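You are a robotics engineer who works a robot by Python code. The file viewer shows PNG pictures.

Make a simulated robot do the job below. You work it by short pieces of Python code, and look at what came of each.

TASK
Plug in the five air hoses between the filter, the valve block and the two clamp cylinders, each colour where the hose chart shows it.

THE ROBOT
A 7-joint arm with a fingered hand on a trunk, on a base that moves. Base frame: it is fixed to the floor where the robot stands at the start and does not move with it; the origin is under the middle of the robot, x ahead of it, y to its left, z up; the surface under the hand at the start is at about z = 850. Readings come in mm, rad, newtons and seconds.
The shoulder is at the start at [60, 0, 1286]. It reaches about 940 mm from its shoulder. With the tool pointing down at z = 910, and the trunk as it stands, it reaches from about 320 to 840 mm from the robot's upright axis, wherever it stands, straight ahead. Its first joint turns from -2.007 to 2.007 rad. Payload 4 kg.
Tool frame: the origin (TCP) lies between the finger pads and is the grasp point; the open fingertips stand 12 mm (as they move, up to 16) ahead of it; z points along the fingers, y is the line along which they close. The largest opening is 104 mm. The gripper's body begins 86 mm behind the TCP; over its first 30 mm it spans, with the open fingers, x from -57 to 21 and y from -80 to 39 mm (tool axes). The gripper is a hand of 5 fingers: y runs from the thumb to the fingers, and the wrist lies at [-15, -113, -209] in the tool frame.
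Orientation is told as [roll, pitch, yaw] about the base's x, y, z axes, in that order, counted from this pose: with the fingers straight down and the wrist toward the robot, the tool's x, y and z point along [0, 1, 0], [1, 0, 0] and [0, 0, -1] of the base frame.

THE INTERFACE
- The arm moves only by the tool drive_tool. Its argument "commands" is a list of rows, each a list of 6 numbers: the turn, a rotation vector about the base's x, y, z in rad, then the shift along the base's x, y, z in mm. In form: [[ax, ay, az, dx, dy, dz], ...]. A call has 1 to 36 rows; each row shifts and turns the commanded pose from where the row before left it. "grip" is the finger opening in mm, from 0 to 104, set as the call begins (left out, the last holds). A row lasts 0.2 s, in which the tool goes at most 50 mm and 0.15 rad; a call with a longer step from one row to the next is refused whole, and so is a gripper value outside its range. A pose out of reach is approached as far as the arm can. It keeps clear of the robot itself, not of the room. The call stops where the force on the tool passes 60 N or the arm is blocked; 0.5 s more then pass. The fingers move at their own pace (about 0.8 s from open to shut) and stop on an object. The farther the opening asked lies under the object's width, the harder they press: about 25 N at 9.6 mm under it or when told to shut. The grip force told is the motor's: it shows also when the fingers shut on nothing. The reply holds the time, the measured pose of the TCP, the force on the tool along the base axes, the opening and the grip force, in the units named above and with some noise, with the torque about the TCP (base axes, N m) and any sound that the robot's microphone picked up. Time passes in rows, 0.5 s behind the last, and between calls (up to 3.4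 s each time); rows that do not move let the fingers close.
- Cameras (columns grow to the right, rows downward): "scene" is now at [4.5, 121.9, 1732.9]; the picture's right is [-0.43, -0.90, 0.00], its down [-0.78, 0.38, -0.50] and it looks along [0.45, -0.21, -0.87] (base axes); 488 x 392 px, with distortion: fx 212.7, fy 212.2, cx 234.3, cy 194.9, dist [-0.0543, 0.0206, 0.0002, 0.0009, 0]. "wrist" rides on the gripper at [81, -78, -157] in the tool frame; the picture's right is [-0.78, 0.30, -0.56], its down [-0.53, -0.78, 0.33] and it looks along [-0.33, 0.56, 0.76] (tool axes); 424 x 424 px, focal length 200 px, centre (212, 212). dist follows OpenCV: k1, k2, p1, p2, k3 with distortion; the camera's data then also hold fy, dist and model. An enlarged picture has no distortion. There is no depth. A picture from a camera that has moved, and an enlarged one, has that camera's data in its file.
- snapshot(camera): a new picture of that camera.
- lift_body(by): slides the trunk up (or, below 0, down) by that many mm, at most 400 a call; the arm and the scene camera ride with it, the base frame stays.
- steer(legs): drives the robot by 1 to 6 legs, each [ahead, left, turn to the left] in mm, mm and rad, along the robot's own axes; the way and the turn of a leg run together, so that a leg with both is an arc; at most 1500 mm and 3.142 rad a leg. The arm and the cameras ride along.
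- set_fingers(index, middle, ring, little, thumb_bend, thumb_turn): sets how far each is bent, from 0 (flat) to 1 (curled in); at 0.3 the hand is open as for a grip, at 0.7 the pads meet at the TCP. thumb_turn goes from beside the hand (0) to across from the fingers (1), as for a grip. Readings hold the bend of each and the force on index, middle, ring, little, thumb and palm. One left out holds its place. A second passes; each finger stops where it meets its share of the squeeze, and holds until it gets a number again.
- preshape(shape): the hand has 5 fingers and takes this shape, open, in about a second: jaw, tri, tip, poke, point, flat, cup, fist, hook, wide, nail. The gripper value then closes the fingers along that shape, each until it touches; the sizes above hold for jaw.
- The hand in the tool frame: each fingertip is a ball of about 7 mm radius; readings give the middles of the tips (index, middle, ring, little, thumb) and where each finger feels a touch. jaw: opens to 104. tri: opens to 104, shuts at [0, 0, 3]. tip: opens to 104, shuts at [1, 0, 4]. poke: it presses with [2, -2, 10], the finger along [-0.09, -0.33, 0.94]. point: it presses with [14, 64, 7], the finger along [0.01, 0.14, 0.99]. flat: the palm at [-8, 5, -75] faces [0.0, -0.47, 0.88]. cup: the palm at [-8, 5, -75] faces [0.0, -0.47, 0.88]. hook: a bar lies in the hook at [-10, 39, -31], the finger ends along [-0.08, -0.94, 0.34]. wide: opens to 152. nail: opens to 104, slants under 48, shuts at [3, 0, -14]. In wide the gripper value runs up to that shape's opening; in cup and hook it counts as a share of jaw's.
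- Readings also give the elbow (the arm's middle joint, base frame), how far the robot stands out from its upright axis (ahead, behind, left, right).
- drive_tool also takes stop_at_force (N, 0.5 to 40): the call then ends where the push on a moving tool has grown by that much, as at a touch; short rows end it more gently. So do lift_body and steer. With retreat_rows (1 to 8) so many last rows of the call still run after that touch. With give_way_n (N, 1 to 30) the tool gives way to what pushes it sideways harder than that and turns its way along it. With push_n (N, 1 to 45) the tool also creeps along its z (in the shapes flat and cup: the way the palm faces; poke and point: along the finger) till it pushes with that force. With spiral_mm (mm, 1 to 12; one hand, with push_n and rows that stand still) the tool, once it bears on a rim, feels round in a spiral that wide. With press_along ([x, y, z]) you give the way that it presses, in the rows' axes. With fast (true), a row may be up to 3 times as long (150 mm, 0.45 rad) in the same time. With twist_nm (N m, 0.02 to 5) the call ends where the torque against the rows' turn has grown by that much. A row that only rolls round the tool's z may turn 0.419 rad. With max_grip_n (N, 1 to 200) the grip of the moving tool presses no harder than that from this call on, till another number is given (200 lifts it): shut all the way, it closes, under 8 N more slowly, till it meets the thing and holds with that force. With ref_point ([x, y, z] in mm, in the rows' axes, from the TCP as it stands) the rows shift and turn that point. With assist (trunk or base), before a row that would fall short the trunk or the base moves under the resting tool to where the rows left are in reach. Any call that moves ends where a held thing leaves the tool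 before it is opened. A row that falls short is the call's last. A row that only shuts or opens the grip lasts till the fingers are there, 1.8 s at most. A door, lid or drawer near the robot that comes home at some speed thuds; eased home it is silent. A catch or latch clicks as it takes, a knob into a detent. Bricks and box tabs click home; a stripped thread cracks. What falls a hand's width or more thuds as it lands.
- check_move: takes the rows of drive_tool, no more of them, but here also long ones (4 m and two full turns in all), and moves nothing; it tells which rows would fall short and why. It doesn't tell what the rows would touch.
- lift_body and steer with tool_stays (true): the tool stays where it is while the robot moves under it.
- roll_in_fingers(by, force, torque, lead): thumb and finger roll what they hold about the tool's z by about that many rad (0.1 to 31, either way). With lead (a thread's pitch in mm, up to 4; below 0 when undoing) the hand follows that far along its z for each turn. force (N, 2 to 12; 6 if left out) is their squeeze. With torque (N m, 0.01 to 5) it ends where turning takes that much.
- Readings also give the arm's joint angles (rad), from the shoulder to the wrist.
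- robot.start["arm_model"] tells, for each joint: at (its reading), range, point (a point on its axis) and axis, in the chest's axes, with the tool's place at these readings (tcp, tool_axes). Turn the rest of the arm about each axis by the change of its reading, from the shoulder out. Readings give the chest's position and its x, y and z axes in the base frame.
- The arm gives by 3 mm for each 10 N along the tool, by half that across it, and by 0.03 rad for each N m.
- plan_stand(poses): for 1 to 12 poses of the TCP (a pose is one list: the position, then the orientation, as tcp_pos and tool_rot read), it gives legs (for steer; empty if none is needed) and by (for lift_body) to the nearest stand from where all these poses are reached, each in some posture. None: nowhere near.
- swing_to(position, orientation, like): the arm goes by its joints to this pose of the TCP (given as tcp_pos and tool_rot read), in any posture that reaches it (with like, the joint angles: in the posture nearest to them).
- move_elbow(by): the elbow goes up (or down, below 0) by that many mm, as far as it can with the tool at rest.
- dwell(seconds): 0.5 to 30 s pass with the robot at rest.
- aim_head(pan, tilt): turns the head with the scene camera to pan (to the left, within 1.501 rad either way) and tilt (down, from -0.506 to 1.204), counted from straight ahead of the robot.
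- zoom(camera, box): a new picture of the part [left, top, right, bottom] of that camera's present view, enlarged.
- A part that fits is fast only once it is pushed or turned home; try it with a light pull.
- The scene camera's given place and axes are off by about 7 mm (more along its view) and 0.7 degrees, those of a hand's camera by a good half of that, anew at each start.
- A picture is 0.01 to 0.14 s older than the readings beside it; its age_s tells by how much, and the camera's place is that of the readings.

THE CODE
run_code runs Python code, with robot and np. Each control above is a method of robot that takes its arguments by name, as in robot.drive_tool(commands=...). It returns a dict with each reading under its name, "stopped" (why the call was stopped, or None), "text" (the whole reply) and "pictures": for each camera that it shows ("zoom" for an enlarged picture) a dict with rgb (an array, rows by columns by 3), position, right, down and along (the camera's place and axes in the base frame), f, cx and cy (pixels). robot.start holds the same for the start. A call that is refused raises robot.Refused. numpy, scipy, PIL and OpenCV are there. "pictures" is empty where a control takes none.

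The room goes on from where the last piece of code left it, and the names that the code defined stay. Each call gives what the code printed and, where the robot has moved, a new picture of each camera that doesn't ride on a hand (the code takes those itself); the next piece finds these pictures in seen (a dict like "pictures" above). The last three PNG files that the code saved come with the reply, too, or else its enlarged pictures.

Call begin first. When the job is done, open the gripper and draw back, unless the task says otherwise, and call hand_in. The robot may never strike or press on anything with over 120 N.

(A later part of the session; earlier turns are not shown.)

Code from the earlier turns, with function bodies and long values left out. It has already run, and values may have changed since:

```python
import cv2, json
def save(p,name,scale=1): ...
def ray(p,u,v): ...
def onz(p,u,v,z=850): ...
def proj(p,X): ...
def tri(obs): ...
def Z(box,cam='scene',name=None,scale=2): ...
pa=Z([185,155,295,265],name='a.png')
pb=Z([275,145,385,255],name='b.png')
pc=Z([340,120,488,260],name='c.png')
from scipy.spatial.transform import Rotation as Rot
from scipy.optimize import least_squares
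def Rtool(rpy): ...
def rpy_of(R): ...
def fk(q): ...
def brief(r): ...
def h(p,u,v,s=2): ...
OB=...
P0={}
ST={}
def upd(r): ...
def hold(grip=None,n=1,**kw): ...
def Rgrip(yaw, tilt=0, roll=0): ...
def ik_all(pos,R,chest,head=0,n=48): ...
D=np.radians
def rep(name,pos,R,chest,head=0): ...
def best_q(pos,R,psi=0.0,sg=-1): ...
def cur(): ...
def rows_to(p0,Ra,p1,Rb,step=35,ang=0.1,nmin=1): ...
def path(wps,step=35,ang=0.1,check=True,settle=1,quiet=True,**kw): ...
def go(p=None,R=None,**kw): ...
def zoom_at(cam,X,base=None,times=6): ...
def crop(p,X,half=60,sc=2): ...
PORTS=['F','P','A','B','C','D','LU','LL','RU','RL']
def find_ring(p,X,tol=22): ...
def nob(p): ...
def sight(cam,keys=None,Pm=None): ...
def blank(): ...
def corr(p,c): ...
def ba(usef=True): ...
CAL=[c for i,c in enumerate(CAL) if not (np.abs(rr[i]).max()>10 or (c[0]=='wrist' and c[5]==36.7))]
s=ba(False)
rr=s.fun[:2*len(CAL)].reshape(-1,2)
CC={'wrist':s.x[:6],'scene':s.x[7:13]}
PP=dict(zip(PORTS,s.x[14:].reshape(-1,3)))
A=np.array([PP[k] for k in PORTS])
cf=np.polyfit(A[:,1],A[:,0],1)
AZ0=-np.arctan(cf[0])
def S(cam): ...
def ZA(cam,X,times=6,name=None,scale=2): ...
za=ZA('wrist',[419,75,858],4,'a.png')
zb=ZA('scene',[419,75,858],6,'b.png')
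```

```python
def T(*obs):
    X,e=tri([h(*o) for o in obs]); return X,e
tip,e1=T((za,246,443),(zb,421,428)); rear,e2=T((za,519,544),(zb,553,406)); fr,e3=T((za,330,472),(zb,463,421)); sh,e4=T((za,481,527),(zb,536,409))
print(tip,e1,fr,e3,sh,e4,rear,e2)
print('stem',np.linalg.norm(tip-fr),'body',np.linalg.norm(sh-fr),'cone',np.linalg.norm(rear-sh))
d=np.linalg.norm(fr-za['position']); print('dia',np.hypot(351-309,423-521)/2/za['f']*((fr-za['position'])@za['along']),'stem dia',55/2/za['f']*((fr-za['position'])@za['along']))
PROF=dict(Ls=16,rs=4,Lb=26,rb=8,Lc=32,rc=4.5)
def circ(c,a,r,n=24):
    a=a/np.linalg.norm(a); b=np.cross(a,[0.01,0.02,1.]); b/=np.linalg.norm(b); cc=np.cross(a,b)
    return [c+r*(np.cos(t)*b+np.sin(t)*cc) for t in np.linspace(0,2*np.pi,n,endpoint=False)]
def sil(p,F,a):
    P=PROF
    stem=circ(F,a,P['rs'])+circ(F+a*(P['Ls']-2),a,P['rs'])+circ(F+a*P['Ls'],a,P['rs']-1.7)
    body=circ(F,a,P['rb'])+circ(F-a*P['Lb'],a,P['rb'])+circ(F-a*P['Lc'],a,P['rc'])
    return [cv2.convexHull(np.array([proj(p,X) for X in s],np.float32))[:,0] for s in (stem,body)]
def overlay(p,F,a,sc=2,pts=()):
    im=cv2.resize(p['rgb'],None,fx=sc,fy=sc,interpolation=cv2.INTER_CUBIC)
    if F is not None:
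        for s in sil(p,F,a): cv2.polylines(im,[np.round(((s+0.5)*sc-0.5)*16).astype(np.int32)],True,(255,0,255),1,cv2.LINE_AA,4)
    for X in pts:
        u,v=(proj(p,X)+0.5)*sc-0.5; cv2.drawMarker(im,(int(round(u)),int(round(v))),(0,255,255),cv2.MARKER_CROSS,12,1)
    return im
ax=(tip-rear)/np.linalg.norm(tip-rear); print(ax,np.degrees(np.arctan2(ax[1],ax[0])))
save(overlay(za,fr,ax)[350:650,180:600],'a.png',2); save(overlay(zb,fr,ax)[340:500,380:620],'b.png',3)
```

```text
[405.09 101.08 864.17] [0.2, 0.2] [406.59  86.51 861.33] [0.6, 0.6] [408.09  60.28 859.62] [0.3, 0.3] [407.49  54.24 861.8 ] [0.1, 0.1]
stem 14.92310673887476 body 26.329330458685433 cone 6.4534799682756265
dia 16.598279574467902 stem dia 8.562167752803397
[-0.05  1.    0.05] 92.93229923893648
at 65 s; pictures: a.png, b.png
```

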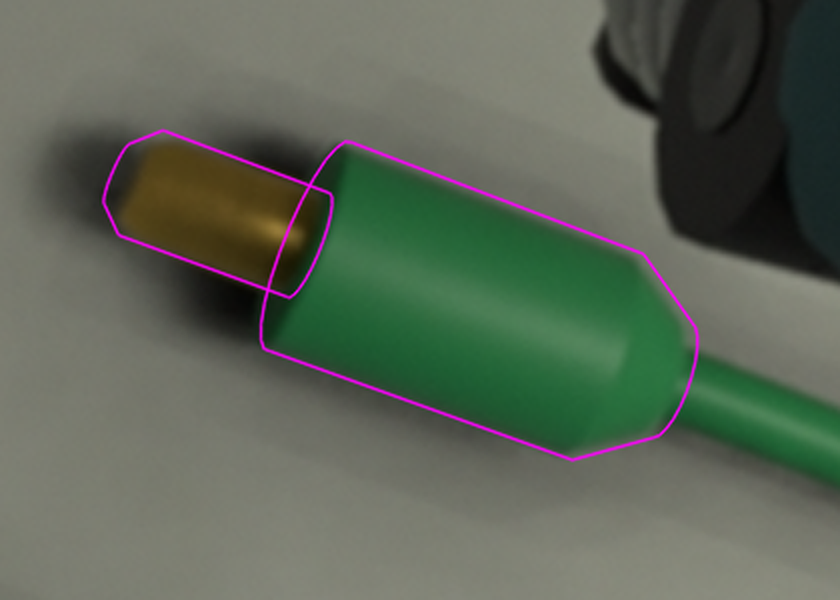

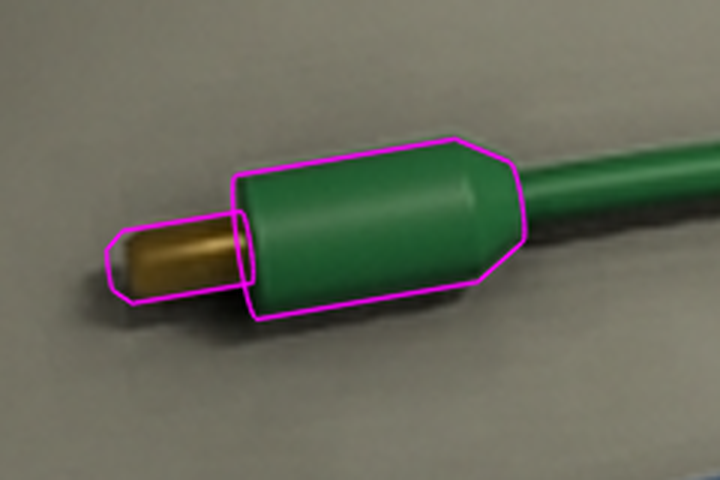

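```python
PROF=dict(Ls=15,rs=3.9,Lb=26,rb=8,Lc=32,rc=4.2)
def cmask(p,col):
    im=cv2.GaussianBlur(p['rgb'].astype(np.float32),(0,0),0.7); r,g,b=im[...,0],im[...,1],im[...,2]; s=r+g+b+15
    if col=='green': m=((g-r)/s>0.12)&((g-b)/s>0.07)
    elif col=='red': m=((r-g)/s>0.2)
    elif col=='blue': m=((b-r)/s>0.12)&((b-g)/s>0.05)
    elif col in('yellow','brass'): m=((r-b)/s>0.17)&((g-b)/s>0.1)&(r>g)
    elif col=='black': m=(s<15+3*48)
    return m.astype(np.uint8)
def sd_poly(poly,pts):
    a=poly; b=np.roll(poly,-1,0); e=b-a; L=np.linalg.norm(e,axis=1); k=L>1e-6; a=a[k];e=e[k];L=L[k]
    n=np.c_[e[:,1],-e[:,0]]/L[:,None]
    if ((a-a.mean(0))*n).sum(1).mean()<0: n=-n
    return ((pts[:,None,:]-a[None])*n[None]).sum(2).max(1)
def axis(az,el): return np.array([np.cos(az)*np.cos(el),np.sin(az)*np.cos(el),np.sin(el)])
def fit_plug(pics,col,F,a,prior=None,gates=(4,2,1.0,0.7),verbose=True):
    cont=[]
    for p in pics:
        ms=[cmask(p,'brass')]+([cmask(p,col)] if col not in('black','yellow') else [])
        m=np.maximum.reduce(ms); m=cv2.morphologyEx(m,cv2.MORPH_CLOSE,np.ones((3,3),np.uint8))
        m2=cv2.resize(m*255,None,fx=2,fy=2,interpolation=cv2.INTER_LINEAR)>127
        cs,_=cv2.findContours(m2.astype(np.uint8),cv2.RETR_EXTERNAL,cv2.CHAIN_APPROX_NONE)
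        cs=[c[:,0] for c in cs if len(c)>20]
        cont.append((np.vstack(cs)[::2]+0.5)/2-0.5 if cs else np.zeros((0,2)))
    x=np.r_[F,np.arctan2(a[1],a[0]),np.arcsin(a[2]/np.linalg.norm(a))]; x0=x.copy()
    def dist(x,p,pts):
        s=sil(p,x[:3],axis(x[3],x[4])); sc=((x[:3]-p['position'])@p['along'])/p['f']
        return (np.minimum(sd_poly(s[0],pts),sd_poly(s[1],pts))+0.25)*sc
    for g in gates:
        sel=[c[np.abs(dist(x,p,c))<g] if len(c) else c for p,c in zip(pics,cont)]
        def res(x):
            o=[dist(x,p,c)/0.3*(0.5 if p.get('cam')=='wrist' else 0.35) for p,c in zip(pics,sel) if len(c)]
            o.append((x-x0)/np.array([5,5,5,.2,.2]))
            if prior: o.append(np.atleast_1d(prior(x[:3],axis(x[3],x[4]))))
            return np.concatenate(o)
        x=least_squares(res,x,loss='soft_l1',f_scale=max(0.4,g/2),x_scale=[1,1,1,.05,.05],diff_step=None,jac=lambda x:np.array([(res(x+d)-res(x-d))/(2*np.abs(d).sum()) for d in np.diag([.05,.05,.05,.002,.002])]).T).x
    if verbose: print('fit F',np.round(x[:3],1),'az %.1f el %.1f'%tuple(np.degrees(x[3:])),'n',[len(c) for c in sel],'rms',[round(float(np.sqrt((dist(x,p,c)**2).mean())),2) for p,c in zip(pics,sel) if len(c)])
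    return x[:3],axis(x[3],x[4])
def show_fit(pics,F,a,name='a.png',half=32,pts=()):
    ims=[]
    for p in pics:
        C=F-a*6; s=p['f']/((C-p['position'])@p['along']); sc=max(1,int(round(300/(half*s))))
        im=overlay(p,F,a,sc,pts); u,v=(proj(p,C)+0.5)*sc; k=300/(half*s*sc)
        ims.append(cv2.warpAffine(im,np.array([[k,0,300-k*u],[0,k,300-k*v]]),(600,600),flags=cv2.INTER_LINEAR))
    save(np.hstack(ims),name)
Fg,ag=fit_plug([za,zb],'green',fr,ax); show_fit([za,zb],Fg,ag)
def topmap(pics,name=None,x=(260,900),y=(-700,400),z=857,res=0.8):
    xs=np.arange(x[1],x[0],-res); ys=np.arange(y[1],y[0],-res); Y,X=np.meshgrid(ys,xs)
    out=np.zeros(X.shape+(3,),np.uint8)
    for p in pics:
        Pw=np.stack([X,Y,np.full_like(X,z)],-1)-p['position']; d=Pw@p['along']
        u=(p['cx']+p['f']*(Pw@p['right'])/d).astype(np.float32); v=(p['cy']+p.get('fy',p['f'])*(Pw@p['down'])/d).astype(np.float32)
        H,W=p['rgb'].shape[:2]; ok=(d>0)&(u>=0)&(u<=W-1)&(v>=0)&(v<=H-1)
        out[ok]=cv2.remap(p['rgb'],u,v,cv2.INTER_CUBIC)[ok]
    for gx in range(int(np.ceil(x[0]/100))*100,x[1],100):
        r_=int((x[1]-gx)/res); out[r_,::4]=(255,255,255); cv2.putText(out,str(gx),(2,r_-3),0,0.45,(255,255,0),1)
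    for gy in range(int(np.ceil(y[0]/100))*100,y[1],100):
        c_=min(out.shape[1]-1,int((y[1]-gy)/res)); out[::4,c_]=(255,255,255); cv2.putText(out,str(gy),(c_+2,out.shape[0]-5),0,0.45,(255,255,0),1)
    if name: save(out,name)
    return out
M0=topmap([corr(p,CC['scene']) for p in (pc,pb,pa)],'b.png')
```

```text
fit F [406.6  86.2 861. ] az 93.9 el 6.5 n [364, 118] rms [0.37, 0.42]
at 65 s; pictures: a.png, b.png
```

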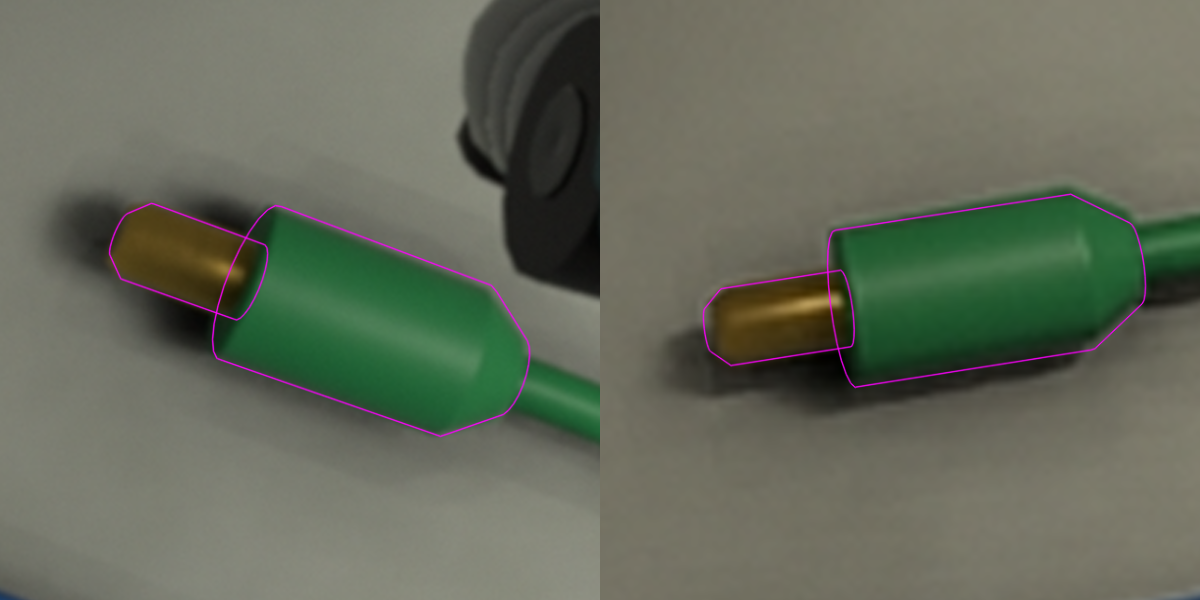

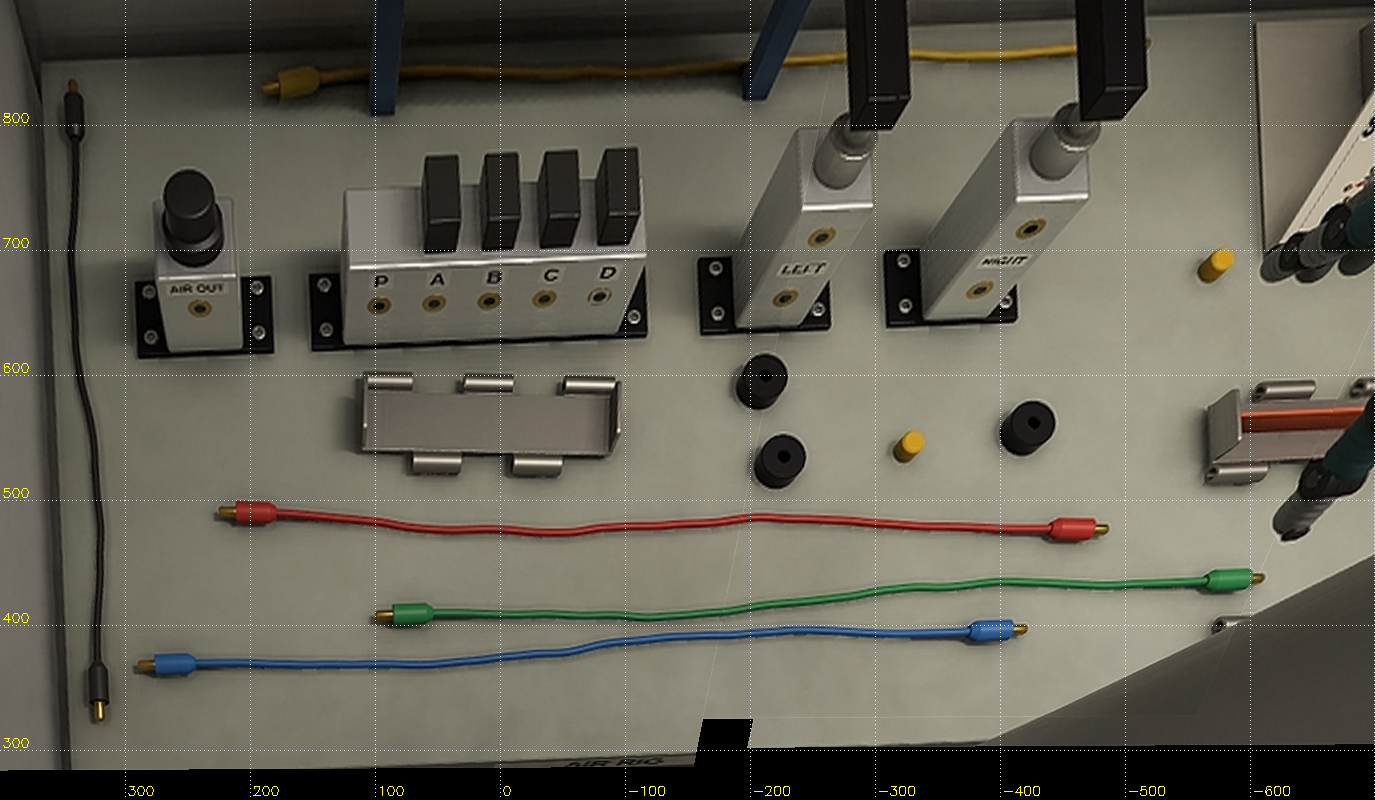

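```python
def fine(p,R,tol=0.6,n=3,**kw):
    for i in range(n):
        r=go(p,R,settle=2,**kw)
        if r['stopped']: return r
        if np.linalg.norm(cur()[0]-p)<tol and np.linalg.norm(Rot.from_matrix(cur()[1]@R.T).as_rotvec())<0.008: break
    return r
def pick_pose(F,a,tilt=15,roll=0,back=16.5,rev=False):
    az=np.arctan2(a[1],a[0]); ah=axis(az,0)
    R=Rgrip(az+(np.pi if rev else 0),D(tilt),D(roll))
    p=np.array(F)-ah*back; p[2]=863
    return p,R
def touch_down(maxd=16,f=2.0):
    n=int(np.ceil(maxd/1.5))
    r=upd(robot.drive_tool(commands=[[0,0,0,0,0,-maxd/n]]*n,stop_at_force=f)); brief(r); return r
pp,Rp=pick_pose(Fg,ag)
go(pp+[0,0,50],Rp,grip=34)
fine(pp+[0,0,12],Rp)
print(ST['tcp_pos'],pp,ST['fingertips'])
r=touch_down(16)
za=ZA('wrist',Fg,4); zb=ZA('scene',Fg,6); show_fit([za,zb],Fg,ag,half=45)
```

```text
[407.1, 68.6, 875.6] [407.7   69.73 863.  ] [[8.8, 23.9, 4.7], [-8.8, 25.1, 4.2], [-25.0, -7.5, -55.0], [-37.6, -8.2, -62.4], [0.5, -24.9, 3.1]]
t:70.7 | stopped:stopped in row 10: the force on the tool changed by as much as was asked; the commanded pose now lies on the row's line, as far along as the tool got | tcp_pos:[407.1, 70.1, 864.4] | tool_rot:[0.26, -0.005, 0.065] | force:[0.0, -0.2, 0.4] | ft_torque:[-0.01, 0.0, -0.02] | width:34.6 | grip_force:0.1 | finger forces:[0.1, 0.5, 0.0, 0.1, 0.0, 0.0] | joint angles:[-0.087, 1.026, -0.101, 2.3, -0.379, -0.897, 0.435] | elbow:[357.8, 25.6, 1406.0] | robot x, y, heading:[2.8, 0.3, 0.002] | chest position:[1.3, 1.4, 1225.0]
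  >> touch: [-, [-13.5, 22.6, 11.9], -, -, -]
  >> joints allow a turn about the tool's z of: [4.189, -5.76]
  >> stopped in row 10: the force on the tool changed by as much as was asked; the commanded pose now lies on the row's line, as far along as the tool got
at 71 s; pictures: scene, a.png
```

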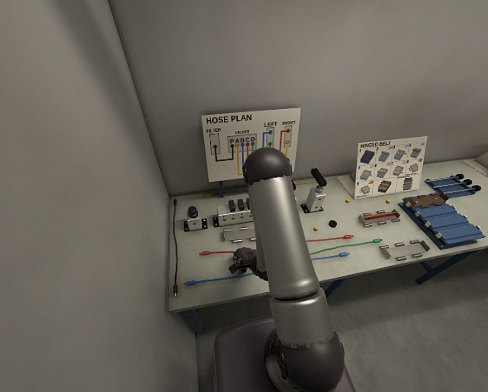

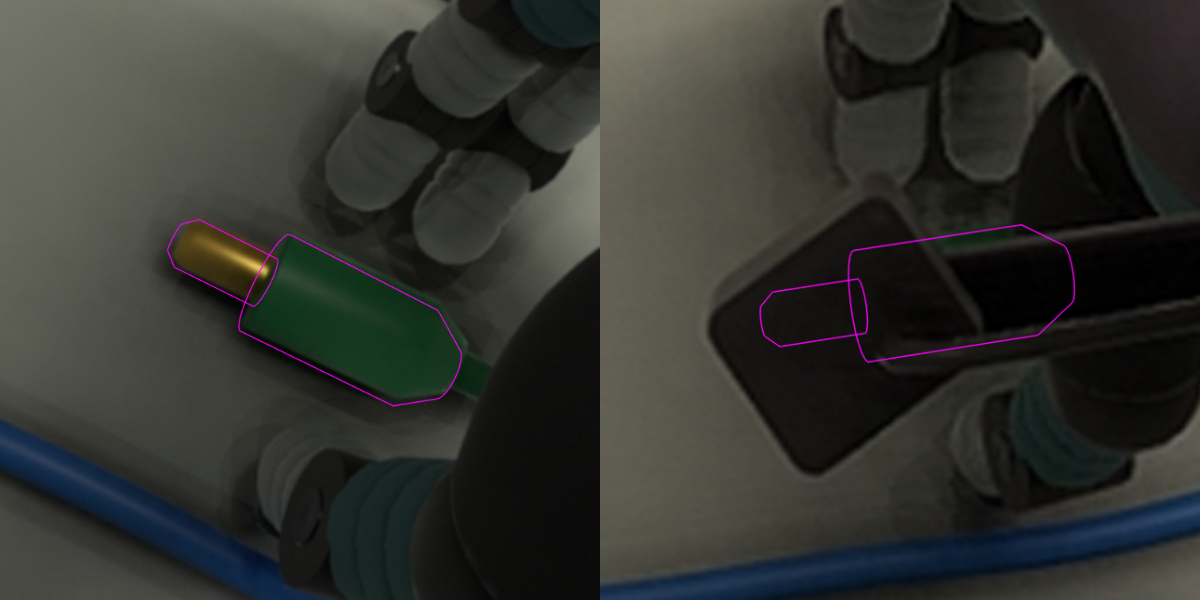

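```python
r=hold(0,4); brief(r); print(r['fingertips'])
p,R=cur()
r=go(p+[0,0,35],R,step=10,settle=3); brief(r); print(r['fingertips'])
def to_tool(F,a):
    p,R=cur(); return R.T@(F-p),R.T@a
def to_base(Ft,at):
    p,R=cur(); return p+R@Ft,R@at
Ft=R.T@(Fg-p); at=R.T@ag; print(Ft,at)
F,a=to_base(Ft,at)
za=ZA('wrist',F-a*6,4); zb=ZA('scene',F,6); show_fit([za,zb],F,a,half=45)
```

```text
t:72.7 | stopped:None | tcp_pos:[407.2, 70.7, 865.8] | tool_rot:[0.262, -0.005, 0.065] | force:[-0.8, 0.2, 3.5] | ft_torque:[0.03, 0.03, 0.01] | width:4.9 | grip_force:25.0 | finger forces:[12.4, 11.3, 0.1, 0.1, 23.5, 0.0] | joint angles:[-0.086, 1.023, -0.099, 2.302, -0.382, -0.894, 0.436] | elbow:[360.1, 25.0, 1404.8] | robot x, y, heading:[2.8, 0.3, 0.002] | chest position:[1.0, 1.5, 1225.1]
  >> mean force: [0.3, 0.02, 1.2]
  >> touch: [[7.5, 3.9, 5.5], [-6.1, 7.8, 5.2], -, -, [-0.8, -8.8, 4.3]]
  >> joints allow a turn about the tool's z of: [4.189, -5.76]
[[9.4, 7.4, 4.2], [-6.2, 12.1, 4.3], [-24.9, -6.9, -63.9], [-36.3, -6.6, -68.5], [-0.5, -12.2, 2.9]]
STOPPED stopped in row 4: the held thing left the tool; the commanded pose is now the measured one
t:73.9 | stopped:stopped in row 4: the held thing left the tool; the commanded pose is now the measured one | tcp_pos:[406.5, 69.3, 881.0] | tool_rot:[0.26, -0.005, 0.065] | force:[0.2, -0.6, 0.2] | ft_torque:[0.04, 0.05, 0.0] | width:0.0 | grip_force:24.1 | finger forces:[0.0, 0.0, 0.1, 0.0, 0.0, 0.1] | joint angles:[-0.077, 0.967, -0.101, 2.327, -0.398, -0.864, 0.443] | elbow:[346.3, 19.9, 1423.4] | robot x, y, heading:[2.8, 0.3, 0.002] | chest position:[1.6, 1.4, 1225.0]
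  >> joints allow a turn about the tool's z of: [4.189, -5.76]
  >> stopped in row 4: the held thing left the tool; the commanded pose is now the measured one
t:73.9 | stopped:stopped in row 4: the held thing left the tool; the commanded pose is now the measured one | tcp_pos:[406.5, 69.3, 881.0] | tool_rot:[0.26, -0.005, 0.065] | force:[0.2, -0.6, 0.2] | ft_torque:[0.04, 0.05, 0.0] | width:0.0 | grip_force:24.1 | finger forces:[0.0, 0.0, 0.1, 0.0, 0.0, 0.1] | joint angles:[-0.077, 0.967, -0.101, 2.327, -0.398, -0.864, 0.443] | elbow:[346.3, 19.9, 1423.4] | robot x, y, heading:[2.8, 0.3, 0.002] | chest position:[1.6, 1.4, 1225.0]
  >> joints allow a turn about the tool's z of: [4.189, -5.76]
  >> stopped in row 4: the held thing left the tool; the commanded pose is now the measured one
[[9.5, 4.2, 6.0], [-9.2, 2.4, 2.7], [-24.9, -6.4, -55.8], [-35.5, -8.6, -61.8], [0.8, -5.0, 2.6]]
[13.72  0.36  8.68] [ 0.99 -0.    0.15]
at 74 s; pictures: scene, a.png
```

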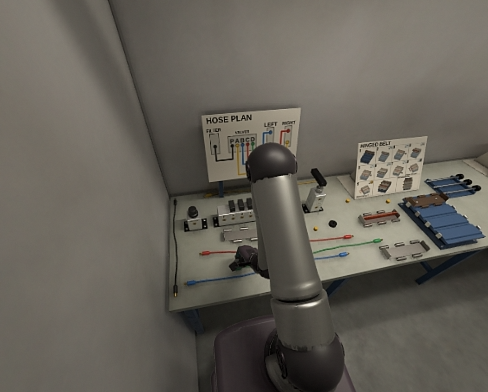

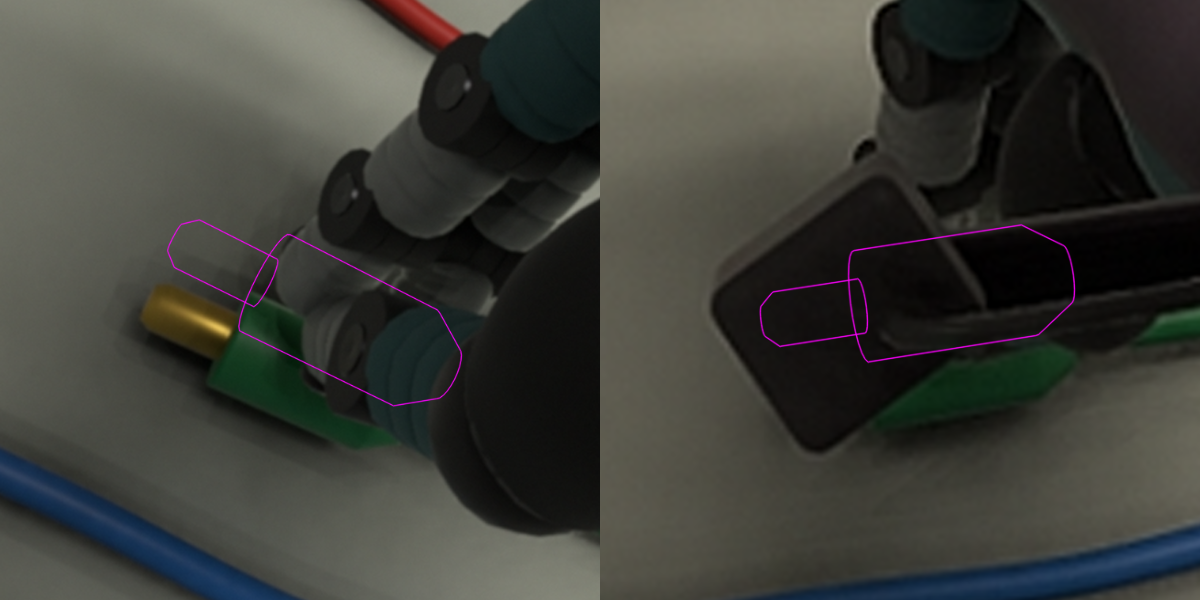

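```python
p,R=cur()
go(p+[0,0,45],Rgrip(D(94),D(20)),grip=30)
r=upd(robot.preshape(shape='tip')); r=hold(32,3); print(r['fingertips'])
go([415,100,925],Rgrip(D(94),D(5)),settle=3)
za=ZA('wrist',Fg,4); zb=ZA('scene',Fg,6)
def on_table(F,a): return [((F-a*26)[2]-858.2)/0.3,(a[2]-0.06)/0.05]
Fg,ag=fit_plug([za],'green',Fg+[-3,0,0],ag,prior=on_table,gates=(6,4,2,1,0.7)); show_fit([za,zb],Fg,ag)
```

```text
[[-0.2, 22.9, 3.1], [-8.7, -4.0, -47.1], [-25.2, -7.1, -55.3], [-36.5, -8.4, -61.1], [-0.2, -24.2, 3.4]]
fit F [403.9  82.6 851.7] az 90.2 el -14.5 n [238] rms [0.26]
at 80 s; pictures: scene, a.png
```

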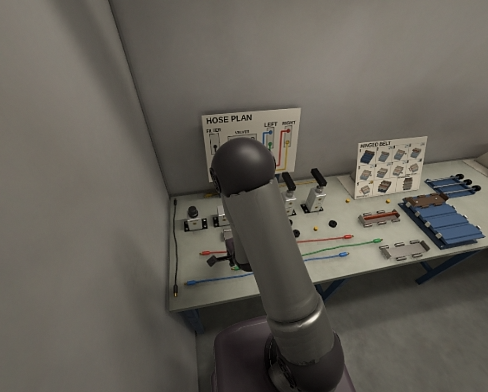

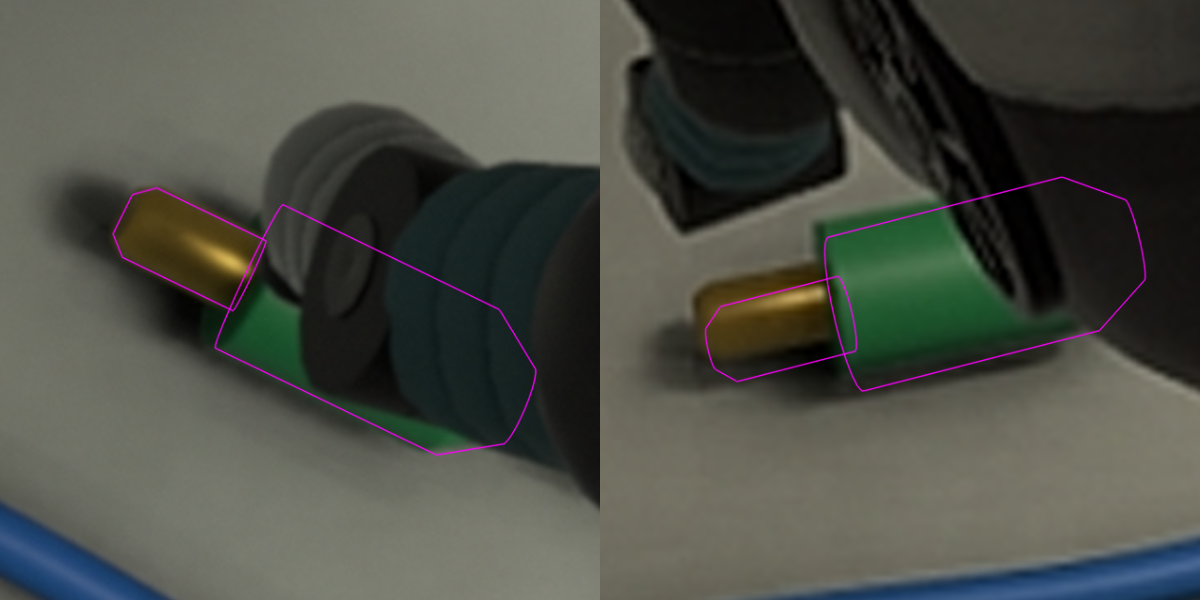

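```python
def fit_plug(pics,col,F,a,prior=None,gates=(4,2,1.0,0.7),verbose=True):
    cont=[]
    for p in pics:
        ms=[cmask(p,'brass')]+([cmask(p,col)] if col not in('none','yellow') else [])
        m=np.maximum.reduce(ms); m=cv2.morphologyEx(m,cv2.MORPH_CLOSE,np.ones((3,3),np.uint8))
        m2=cv2.resize(m*255,None,fx=2,fy=2,interpolation=cv2.INTER_LINEAR)>127
        cs,_=cv2.findContours(m2.astype(np.uint8),cv2.RETR_EXTERNAL,cv2.CHAIN_APPROX_NONE)
        cs=[c[:,0] for c in cs if len(c)>20]
        cont.append((np.vstack(cs)[::2]+0.5)/2-0.5 if cs else np.zeros((0,2)))
    x=np.r_[F,np.arctan2(a[1],a[0]),np.arcsin(a[2]/np.linalg.norm(a))]; x0=x.copy()
    def dist(x,p,pts):
        s=sil(p,x[:3],axis(x[3],x[4])); sc=((x[:3]-p['position'])@p['along'])/p['f']
        return (np.minimum(sd_poly(s[0],pts),sd_poly(s[1],pts))+0.25)*sc
    for g in gates:
        sel=[c[np.abs(dist(x,p,c))<g] if len(c) else c for p,c in zip(pics,cont)]
        c0=max(0.25,g/4)
        def rob(r): return np.sign(r)*c0*np.sqrt(np.log1p((r/c0)**2))
        def res(x):
            o=[rob(dist(x,p,c))/0.3*0.25 for p,c in zip(pics,sel) if len(c)]
            o.append((x-x0)/np.array([6,6,6,.25,.25]))
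            if prior: o.append(np.atleast_1d(prior(x[:3],axis(x[3],x[4]))))
            return np.concatenate(o)
        x=least_squares(res,x,x_scale=[1,1,1,.05,.05],max_nfev=25,jac=lambda x:np.array([(res(x+d)-res(x-d))/(2*np.abs(d).sum()) for d in np.diag([.05,.05,.05,.002,.002])]).T).x
    if verbose: print('fit F',np.round(x[:3],1),'az %.1f el %.1f'%tuple(np.degrees(x[3:])),'n',[len(c) for c in sel],'rms',[round(float(np.sqrt((dist(x,p,c)**2).mean())),2) for p,c in zip(pics,sel) if len(c)])
    return x[:3],axis(x[3],x[4])
def on_table(F,a): return [((F-a*26)[2]-858.2)/0.3,(a[2]-0.05)/0.03]
def view_pose(F,a,tilt=20,roll=0,rev=False,pt=(22,18,42)):
    _,R=pick_pose(F,a,tilt,roll,rev=rev); return np.array(F)-a*13-R@np.array(pt,float),R
Fg=np.array([401,86,860.]); ag=axis(D(92),0.05)
vp,R=view_pose(Fg,ag); print(vp); go(vp,R,settle=3)
za=ZA('wrist',Fg-ag*6,4)
Fg,ag=fit_plug([za],'green',Fg,ag,prior=on_table,gates=(6,4,2,1,0.7)); show_fit([za],Fg,ag)
```

```text
[384.69  37.38 891.29]
fit F [401.6  84.9 859.2] az 93.8 el 2.3 n [402] rms [0.24]
at 82 s; pictures: scene, a.png
```

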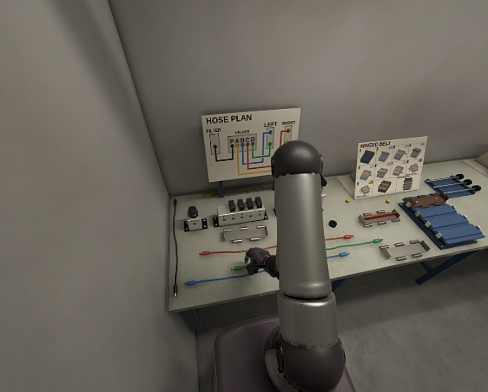

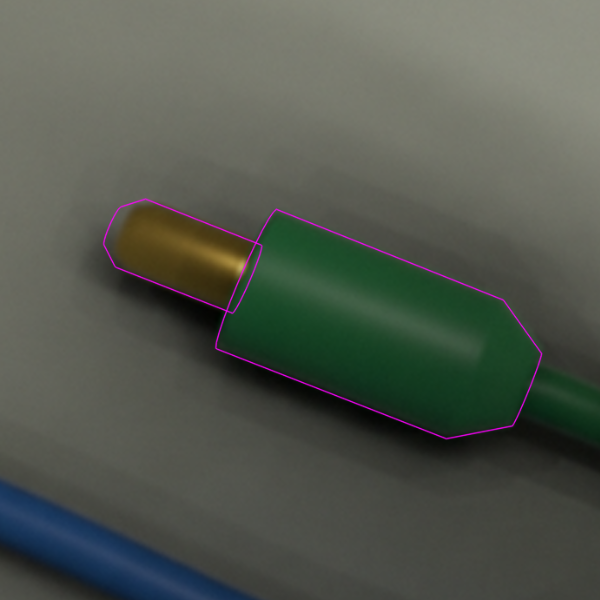

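```python
PROF['Ls']=14
pp,Rp=pick_pose(Fg,ag,20,0,14.5)
go(pp+[0,0,25],Rp,grip=28)
fine(pp+[0,0,9],Rp)
r=touch_down(14,3.0); print(r['fingertips'])
r=hold(0,4,max_grip_n=10,push_n=4,press_along=[0,0,-1]); brief(r); print(r['fingertips'])
za=ZA('wrist',Fg-ag*6,4); show_fit([za],Fg,ag)
```

```text
t:87.1 | stopped:stopped in row 8: the force on the tool changed by as much as was asked; the commanded pose now lies on the row's line, as far along as the tool got | tcp_pos:[401.5, 70.2, 863.3] | tool_rot:[0.35, 0.001, 0.075] | force:[-0.3, 0.0, -0.3] | ft_torque:[-0.02, 0.03, -0.03] | width:26.8 | grip_force:0.1 | finger forces:[0.0, 0.0, 0.1, 0.0, 0.0, 0.0] | joint angles:[0.017, 1.058, -0.079, 2.286, -0.524, -0.93, 0.483] | elbow:[367.2, -10.0, 1397.8] | robot x, y, heading:[2.8, 0.3, 0.002] | chest position:[1.3, 1.3, 1225.2]
  >> joints allow a turn about the tool's z of: [4.189, -5.585]
  >> stopped in row 8: the force on the tool changed by as much as was asked; the commanded pose now lies on the row's line, as far along as the tool got
[[-0.1, 21.0, 4.9], [-8.7, -4.0, -47.1], [-25.2, -7.1, -55.3], [-35.4, -8.2, -62.2], [0.0, -22.1, 3.1]]
t:89.5 | stopped:None | tcp_pos:[401.4, 69.4, 863.2] | tool_rot:[0.349, 0.001, 0.076] | force:[0.4, -1.0, 5.4] | ft_torque:[0.01, 0.08, 0.01] | width:11.3 | grip_force:9.8 | finger forces:[9.7, 0.1, 0.0, 0.0, 13.7, 0.0] | joint angles:[0.019, 1.061, -0.079, 2.285, -0.525, -0.932, 0.483] | elbow:[364.9, -4.9, 1394.9] | robot x, y, heading:[2.8, 0.3, 0.002] | chest position:[1.0, 1.1, 1225.3]
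  >> mean force: [-0.14, -0.13, 4.69]
  >> touch: [[0.8, 6.8, 3.9], -, -, -, [-1.1, -10.9, 5.4]]
  >> joints allow a turn about the tool's z of: [4.189, -5.585]
[[1.6, 12.6, 4.5], [-8.7, -2.0, -58.1], [-25.0, -4.7, -64.7], [-36.6, -5.2, -70.3], [1.1, -14.4, 2.5]]
at 90 s; pictures: scene, a.png
```

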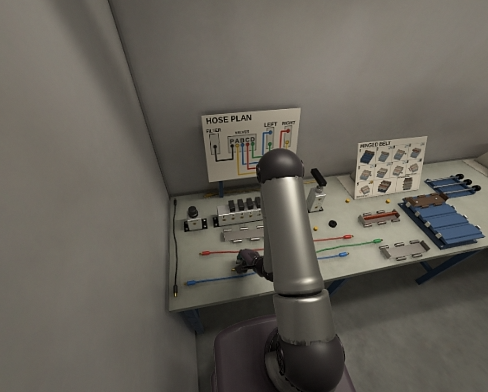

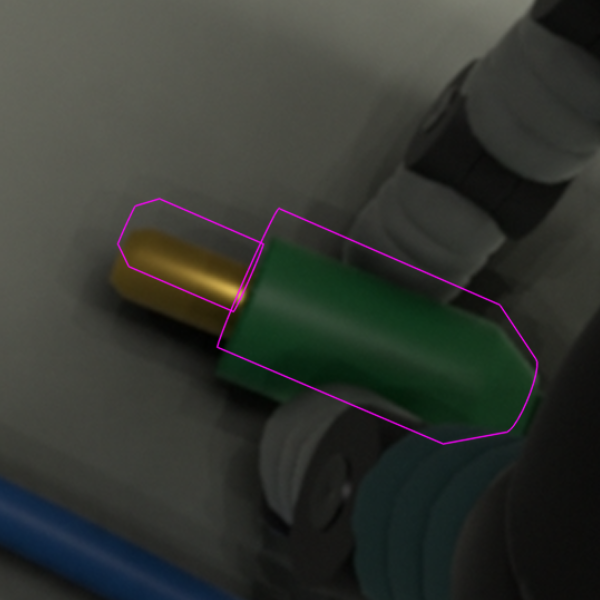

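```python
p,R=cur()
r=go(p+[0,0,30],R,step=6,settle=3); brief(r); print(r['fingertips'])
def in_hand(col,Ft=None,at=None,scene=False,show='a.png',gates=(4,2,1,0.7)):
    p,R=cur(); ft=np.array(ST['fingertips']); mid=(ft[0]+ft[4])/2
    F,a=to_base(Ft,at)
    pics=[ZA('wrist',F-a*6,4)]
    if scene:
        z=ZA('scene',F-a*6,6)
        if z: pics.append(z)
    def pr(F,a):
        f=R.T@(F-p); b=R.T@a; c=f+b*((mid-f)@b); e=c-mid
        return [e[1]/0.4,np.linalg.norm(e[[0,2]])/4,b[1]/0.08]
    F,a=fit_plug(pics,col,F,a,prior=pr,gates=gates,verbose=True)
    Ft,at=to_tool(F,a); c=Ft+at*((mid-Ft)@at)
    print('tool F',Ft,'pitch %.1f yaw %.1f'%(np.degrees(np.arctan2(at[2],at[0])),np.degrees(np.arcsin(at[1]))),'grip back %.1f'%((Ft-mid)@at),'axis-mid',c-mid,'w',ST['width'])
    if show: show_fit(pics,F,a,show)
    return Ft,at
Ft,at=in_hand('green',np.array([13,-1,9.]),np.array([.95,0,.3]))
r=hold(0,6,max_grip_n=18); brief(r); print(r['fingertips'])
Ft,at=in_hand('green',Ft,at,show='b.png')
```

```text
t:91.2 | stopped:None | tcp_pos:[401.7, 69.2, 889.5] | tool_rot:[0.349, 0.001, 0.076] | force:[0.0, -0.4, -0.9] | ft_torque:[0.0, 0.03, 0.02] | width:13.9 | grip_force:4.2 | finger forces:[4.0, 0.0, 0.0, 0.1, 4.1, 0.0] | joint angles:[0.024, 0.953, -0.075, 2.335, -0.55, -0.876, 0.511] | elbow:[345.0, -9.2, 1425.9] | robot x, y, heading:[2.8, 0.3, 0.002] | chest position:[1.3, 1.2, 1225.2]
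  >> mean force: [-0.21, 0.14, -0.26]
  >> touch: [[1.3, 7.6, 4.2], -, -, -, [-0.2, -8.2, 4.0]]
  >> joints allow a turn about the tool's z of: [4.189, -5.585]
[[1.1, 12.3, 3.8], [-8.9, -2.4, -56.7], [-24.6, -4.6, -63.7], [-37.8, -6.3, -68.9], [-0.3, -13.1, 3.4]]
fit F [400.4  85.  885.3] az 93.1 el -0.2 n [425] rms [0.28]
tool F [13.45 -0.04  9.41] pitch 20.2 yaw 1.3 grip back 14.3 axis-mid [-0.33  0.04  0.89] w 13.9
t:92.5 | stopped:None | tcp_pos:[401.7, 69.1, 889.4] | tool_rot:[0.349, 0.001, 0.076] | force:[-1.2, 0.0, -0.4] | ft_torque:[0.01, 0.02, -0.04] | width:11.1 | grip_force:8.0 | finger forces:[7.1, 0.0, 0.0, 0.0, 7.0, 0.0] | joint angles:[0.024, 0.953, -0.075, 2.334, -0.55, -0.876, 0.511] | elbow:[345.0, -9.2, 1425.9] | robot x, y, heading:[2.8, 0.3, 0.002] | chest position:[1.2, 1.2, 1225.2]
  >> mean force: [-0.09, -0.26, -0.25]
  >> touch: [[0.9, 7.6, 4.7], -, -, -, [0.8, -8.0, 3.9]]
  >> joints allow a turn about the tool's z of: [4.189, -5.585]
[[1.4, 12.8, 3.7], [-9.2, -1.9, -59.7], [-25.4, -4.1, -64.7], [-37.2, -4.9, -69.8], [0.9, -12.4, 3.1]]
fit F [401.   85.7 884.3] az 93.2 el -0.1 n [405] rms [0.25]
tool F [13.87  0.57 10.51] pitch 20.0 yaw 1.2 grip back 14.4 axis-mid [-0.79  0.07  2.17] w 11.1
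at 93 s; pictures: scene, a.png, b.png
```

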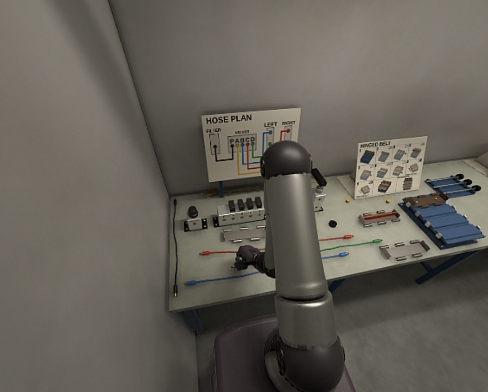

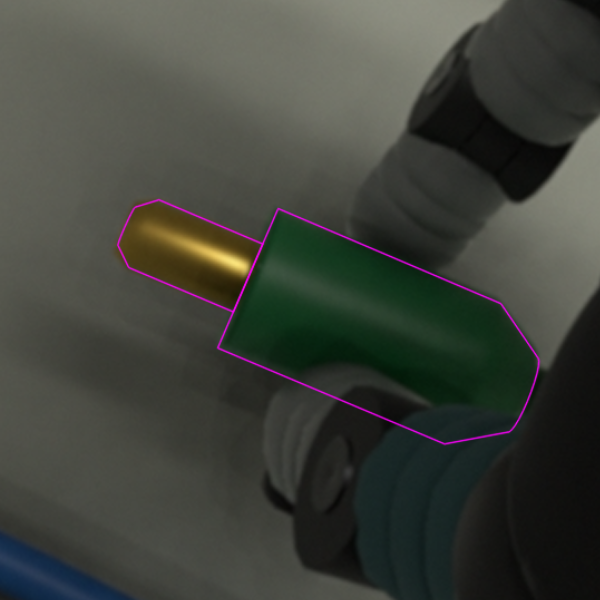

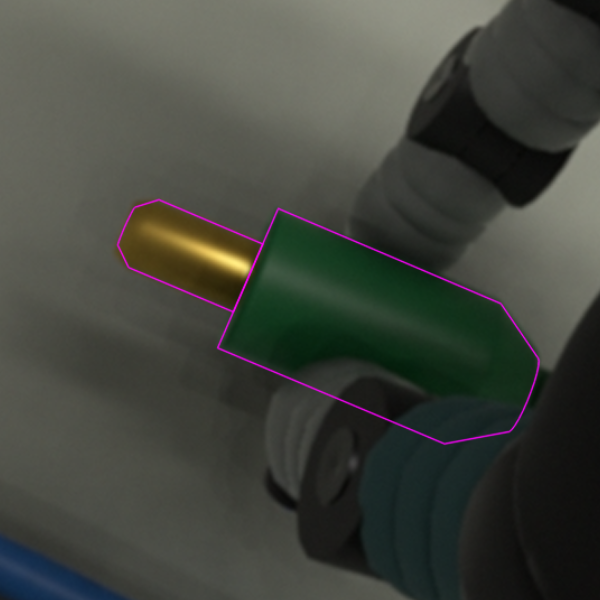

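```python
p,R=cur(); go(p+[0,0,-18],R,step=8)
for g in (25,200):
    r=hold(0,8,max_grip_n=g); brief(r); print(r['fingertips'])
    if r['stopped']: break
    Ft,at=in_hand('green',Ft,at,show='a.png' if g==25 else 'b.png')
```

```text
t:95.5 | stopped:None | tcp_pos:[401.9, 69.3, 873.4] | tool_rot:[0.348, 0.002, 0.075] | force:[0.5, 0.5, -0.8] | ft_torque:[0.03, 0.0, 0.01] | width:10.3 | grip_force:11.1 | finger forces:[10.3, 0.1, 0.0, 0.0, 10.0, 0.0] | joint angles:[0.026, 1.018, -0.075, 2.306, -0.536, -0.909, 0.49] | elbow:[359.7, -9.1, 1408.5] | robot x, y, heading:[2.8, 0.3, 0.002] | chest position:[1.3, 1.2, 1225.2]
  >> mean force: [0.14, -0.16, -0.22]
  >> touch: [[0.8, 8.2, 4.5], -, -, -, [2.4, -7.7, 4.1]]
  >> joints allow a turn about the tool's z of: [4.189, -5.585]
[[0.6, 12.1, 4.9], [-9.2, -1.9, -59.7], [-25.4, -4.1, -64.7], [-37.2, -4.9, -69.8], [1.6, -12.4, 3.3]]
fit F [401.5  85.7 868.3] az 90.7 el 1.2 n [405] rms [0.18]
tool F [13.65  0.85 10.36] pitch 18.7 yaw 3.6 grip back 13.9 axis-mid [-0.62  0.12  1.79] w 10.3
t:97.2 | stopped:None | tcp_pos:[401.9, 69.4, 873.3] | tool_rot:[0.351, 0.001, 0.075] | force:[0.0, 1.0, 0.0] | ft_torque:[0.0, 0.0, -0.01] | width:10.8 | grip_force:11.1 | finger forces:[10.7, 0.0, 0.0, 0.1, 10.4, 0.1] | joint angles:[0.026, 1.018, -0.075, 2.306, -0.536, -0.909, 0.49] | elbow:[359.7, -9.1, 1408.5] | robot x, y, heading:[2.8, 0.3, 0.002] | chest position:[1.3, 1.3, 1225.2]
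  >> mean force: [-0.11, -0.17, -0.14]
  >> touch: [[0.8, 8.0, 4.0], -, -, -, [0.5, -8.2, 3.9]]
  >> joints allow a turn about the tool's z of: [4.189, -5.585]
[[0.6, 12.1, 4.9], [-9.2, -1.9, -59.7], [-25.4, -4.1, -64.7], [-37.2, -4.9, -69.8], [0.9, -13.0, 2.3]]
fit F [400.7  85.1 868.9] az 92.8 el 0.6 n [413] rms [0.21]
tool F [13.24  0.    9.55] pitch 19.5 yaw 1.5 grip back 13.8 axis-mid [-0.48  0.08  1.36] w 10.8
at 97 s; pictures: scene, a.png, b.png
```

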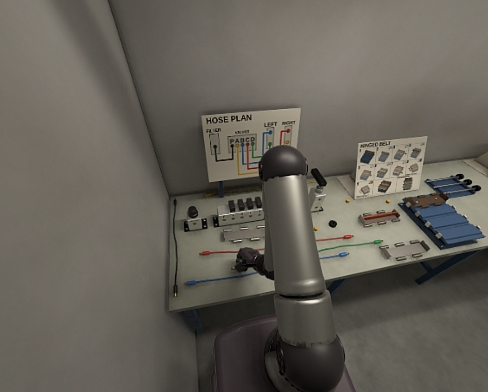

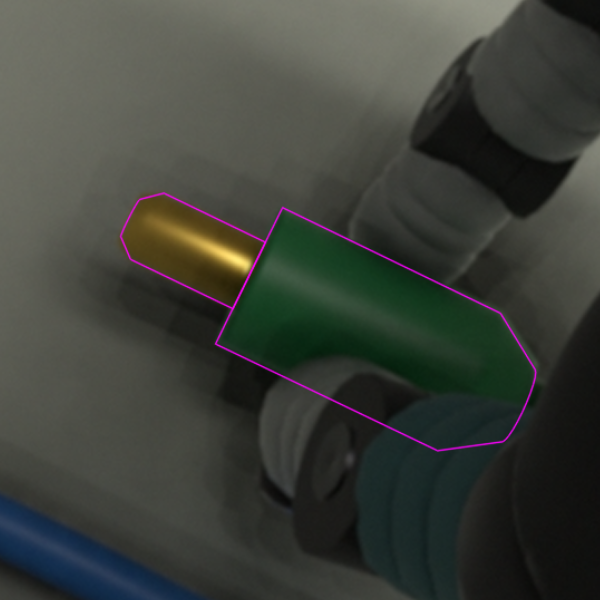

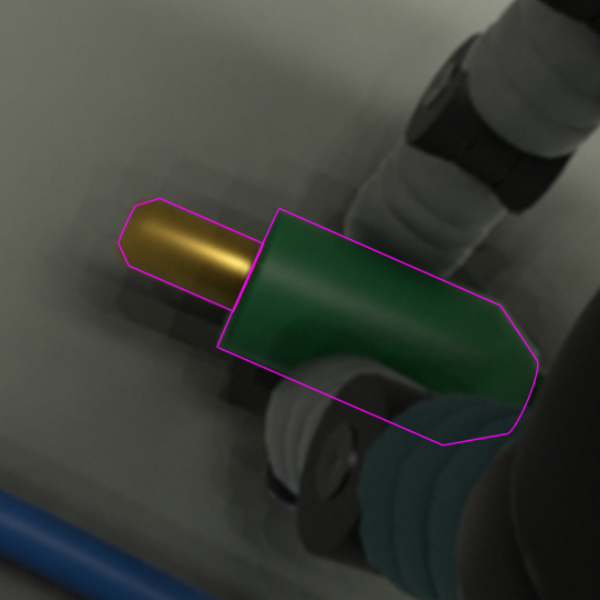

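```python
def overview(name='c.png',pts=([520,130,857],[520,-150,857],[520,-430,857]),times=3.6):
    ps=[ZA('scene',X,times) for X in pts]; ps=[p for p in ps if p]
    return topmap(ps[::-1],name)
r=path([([410,65,925],Rgrip(D(90),D(20))),([480,20,940],Rgrip(D(45),D(20))),([545,-68,930],Rgrip(AZ0,D(20)))],step=20,ang=0.08,settle=3); brief(r)
Ft,at=in_hand('green',Ft,at,scene=False)
ZA('scene',[480,-150,857],2.2,'b.png')
save(S('wrist'),'c.png',2)
```

```text
t:102.5 | stopped:None | tcp_pos:[542.5, -67.9, 928.3] | tool_rot:[0.336, -0.001, -1.532] | force:[-0.3, 0.4, -0.2] | ft_torque:[0.01, 0.01, -0.02] | width:10.3 | grip_force:10.9 | finger forces:[10.1, 0.1, 0.0, 0.0, 10.0, 0.0] | joint angles:[-0.421, 0.922, -0.38, 1.895, 1.957, -0.426, -0.169] | elbow:[313.6, 117.7, 1433.9] | robot x, y, heading:[2.8, 0.3, 0.002] | chest position:[1.5, 1.8, 1224.5]
  >> mean force: [-0.23, 0.18, -0.19]
  >> touch: [[0.9, 8.0, 4.4], -, -, -, [1.3, -8.2, 3.7]]
  >> joints allow a turn about the tool's z of: [4.538, -0.175]
fit F [557.3 -67.4 925.1] az -1.3 el 0.8 n [351] rms [0.29]
tool F [12.87  0.12  7.94] pitch 18.5 yaw 3.5 grip back 12.3 axis-mid [-0.04  0.07  0.09] w 10.3
at 103 s; pictures: scene, a.png, b.png, c.png
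```

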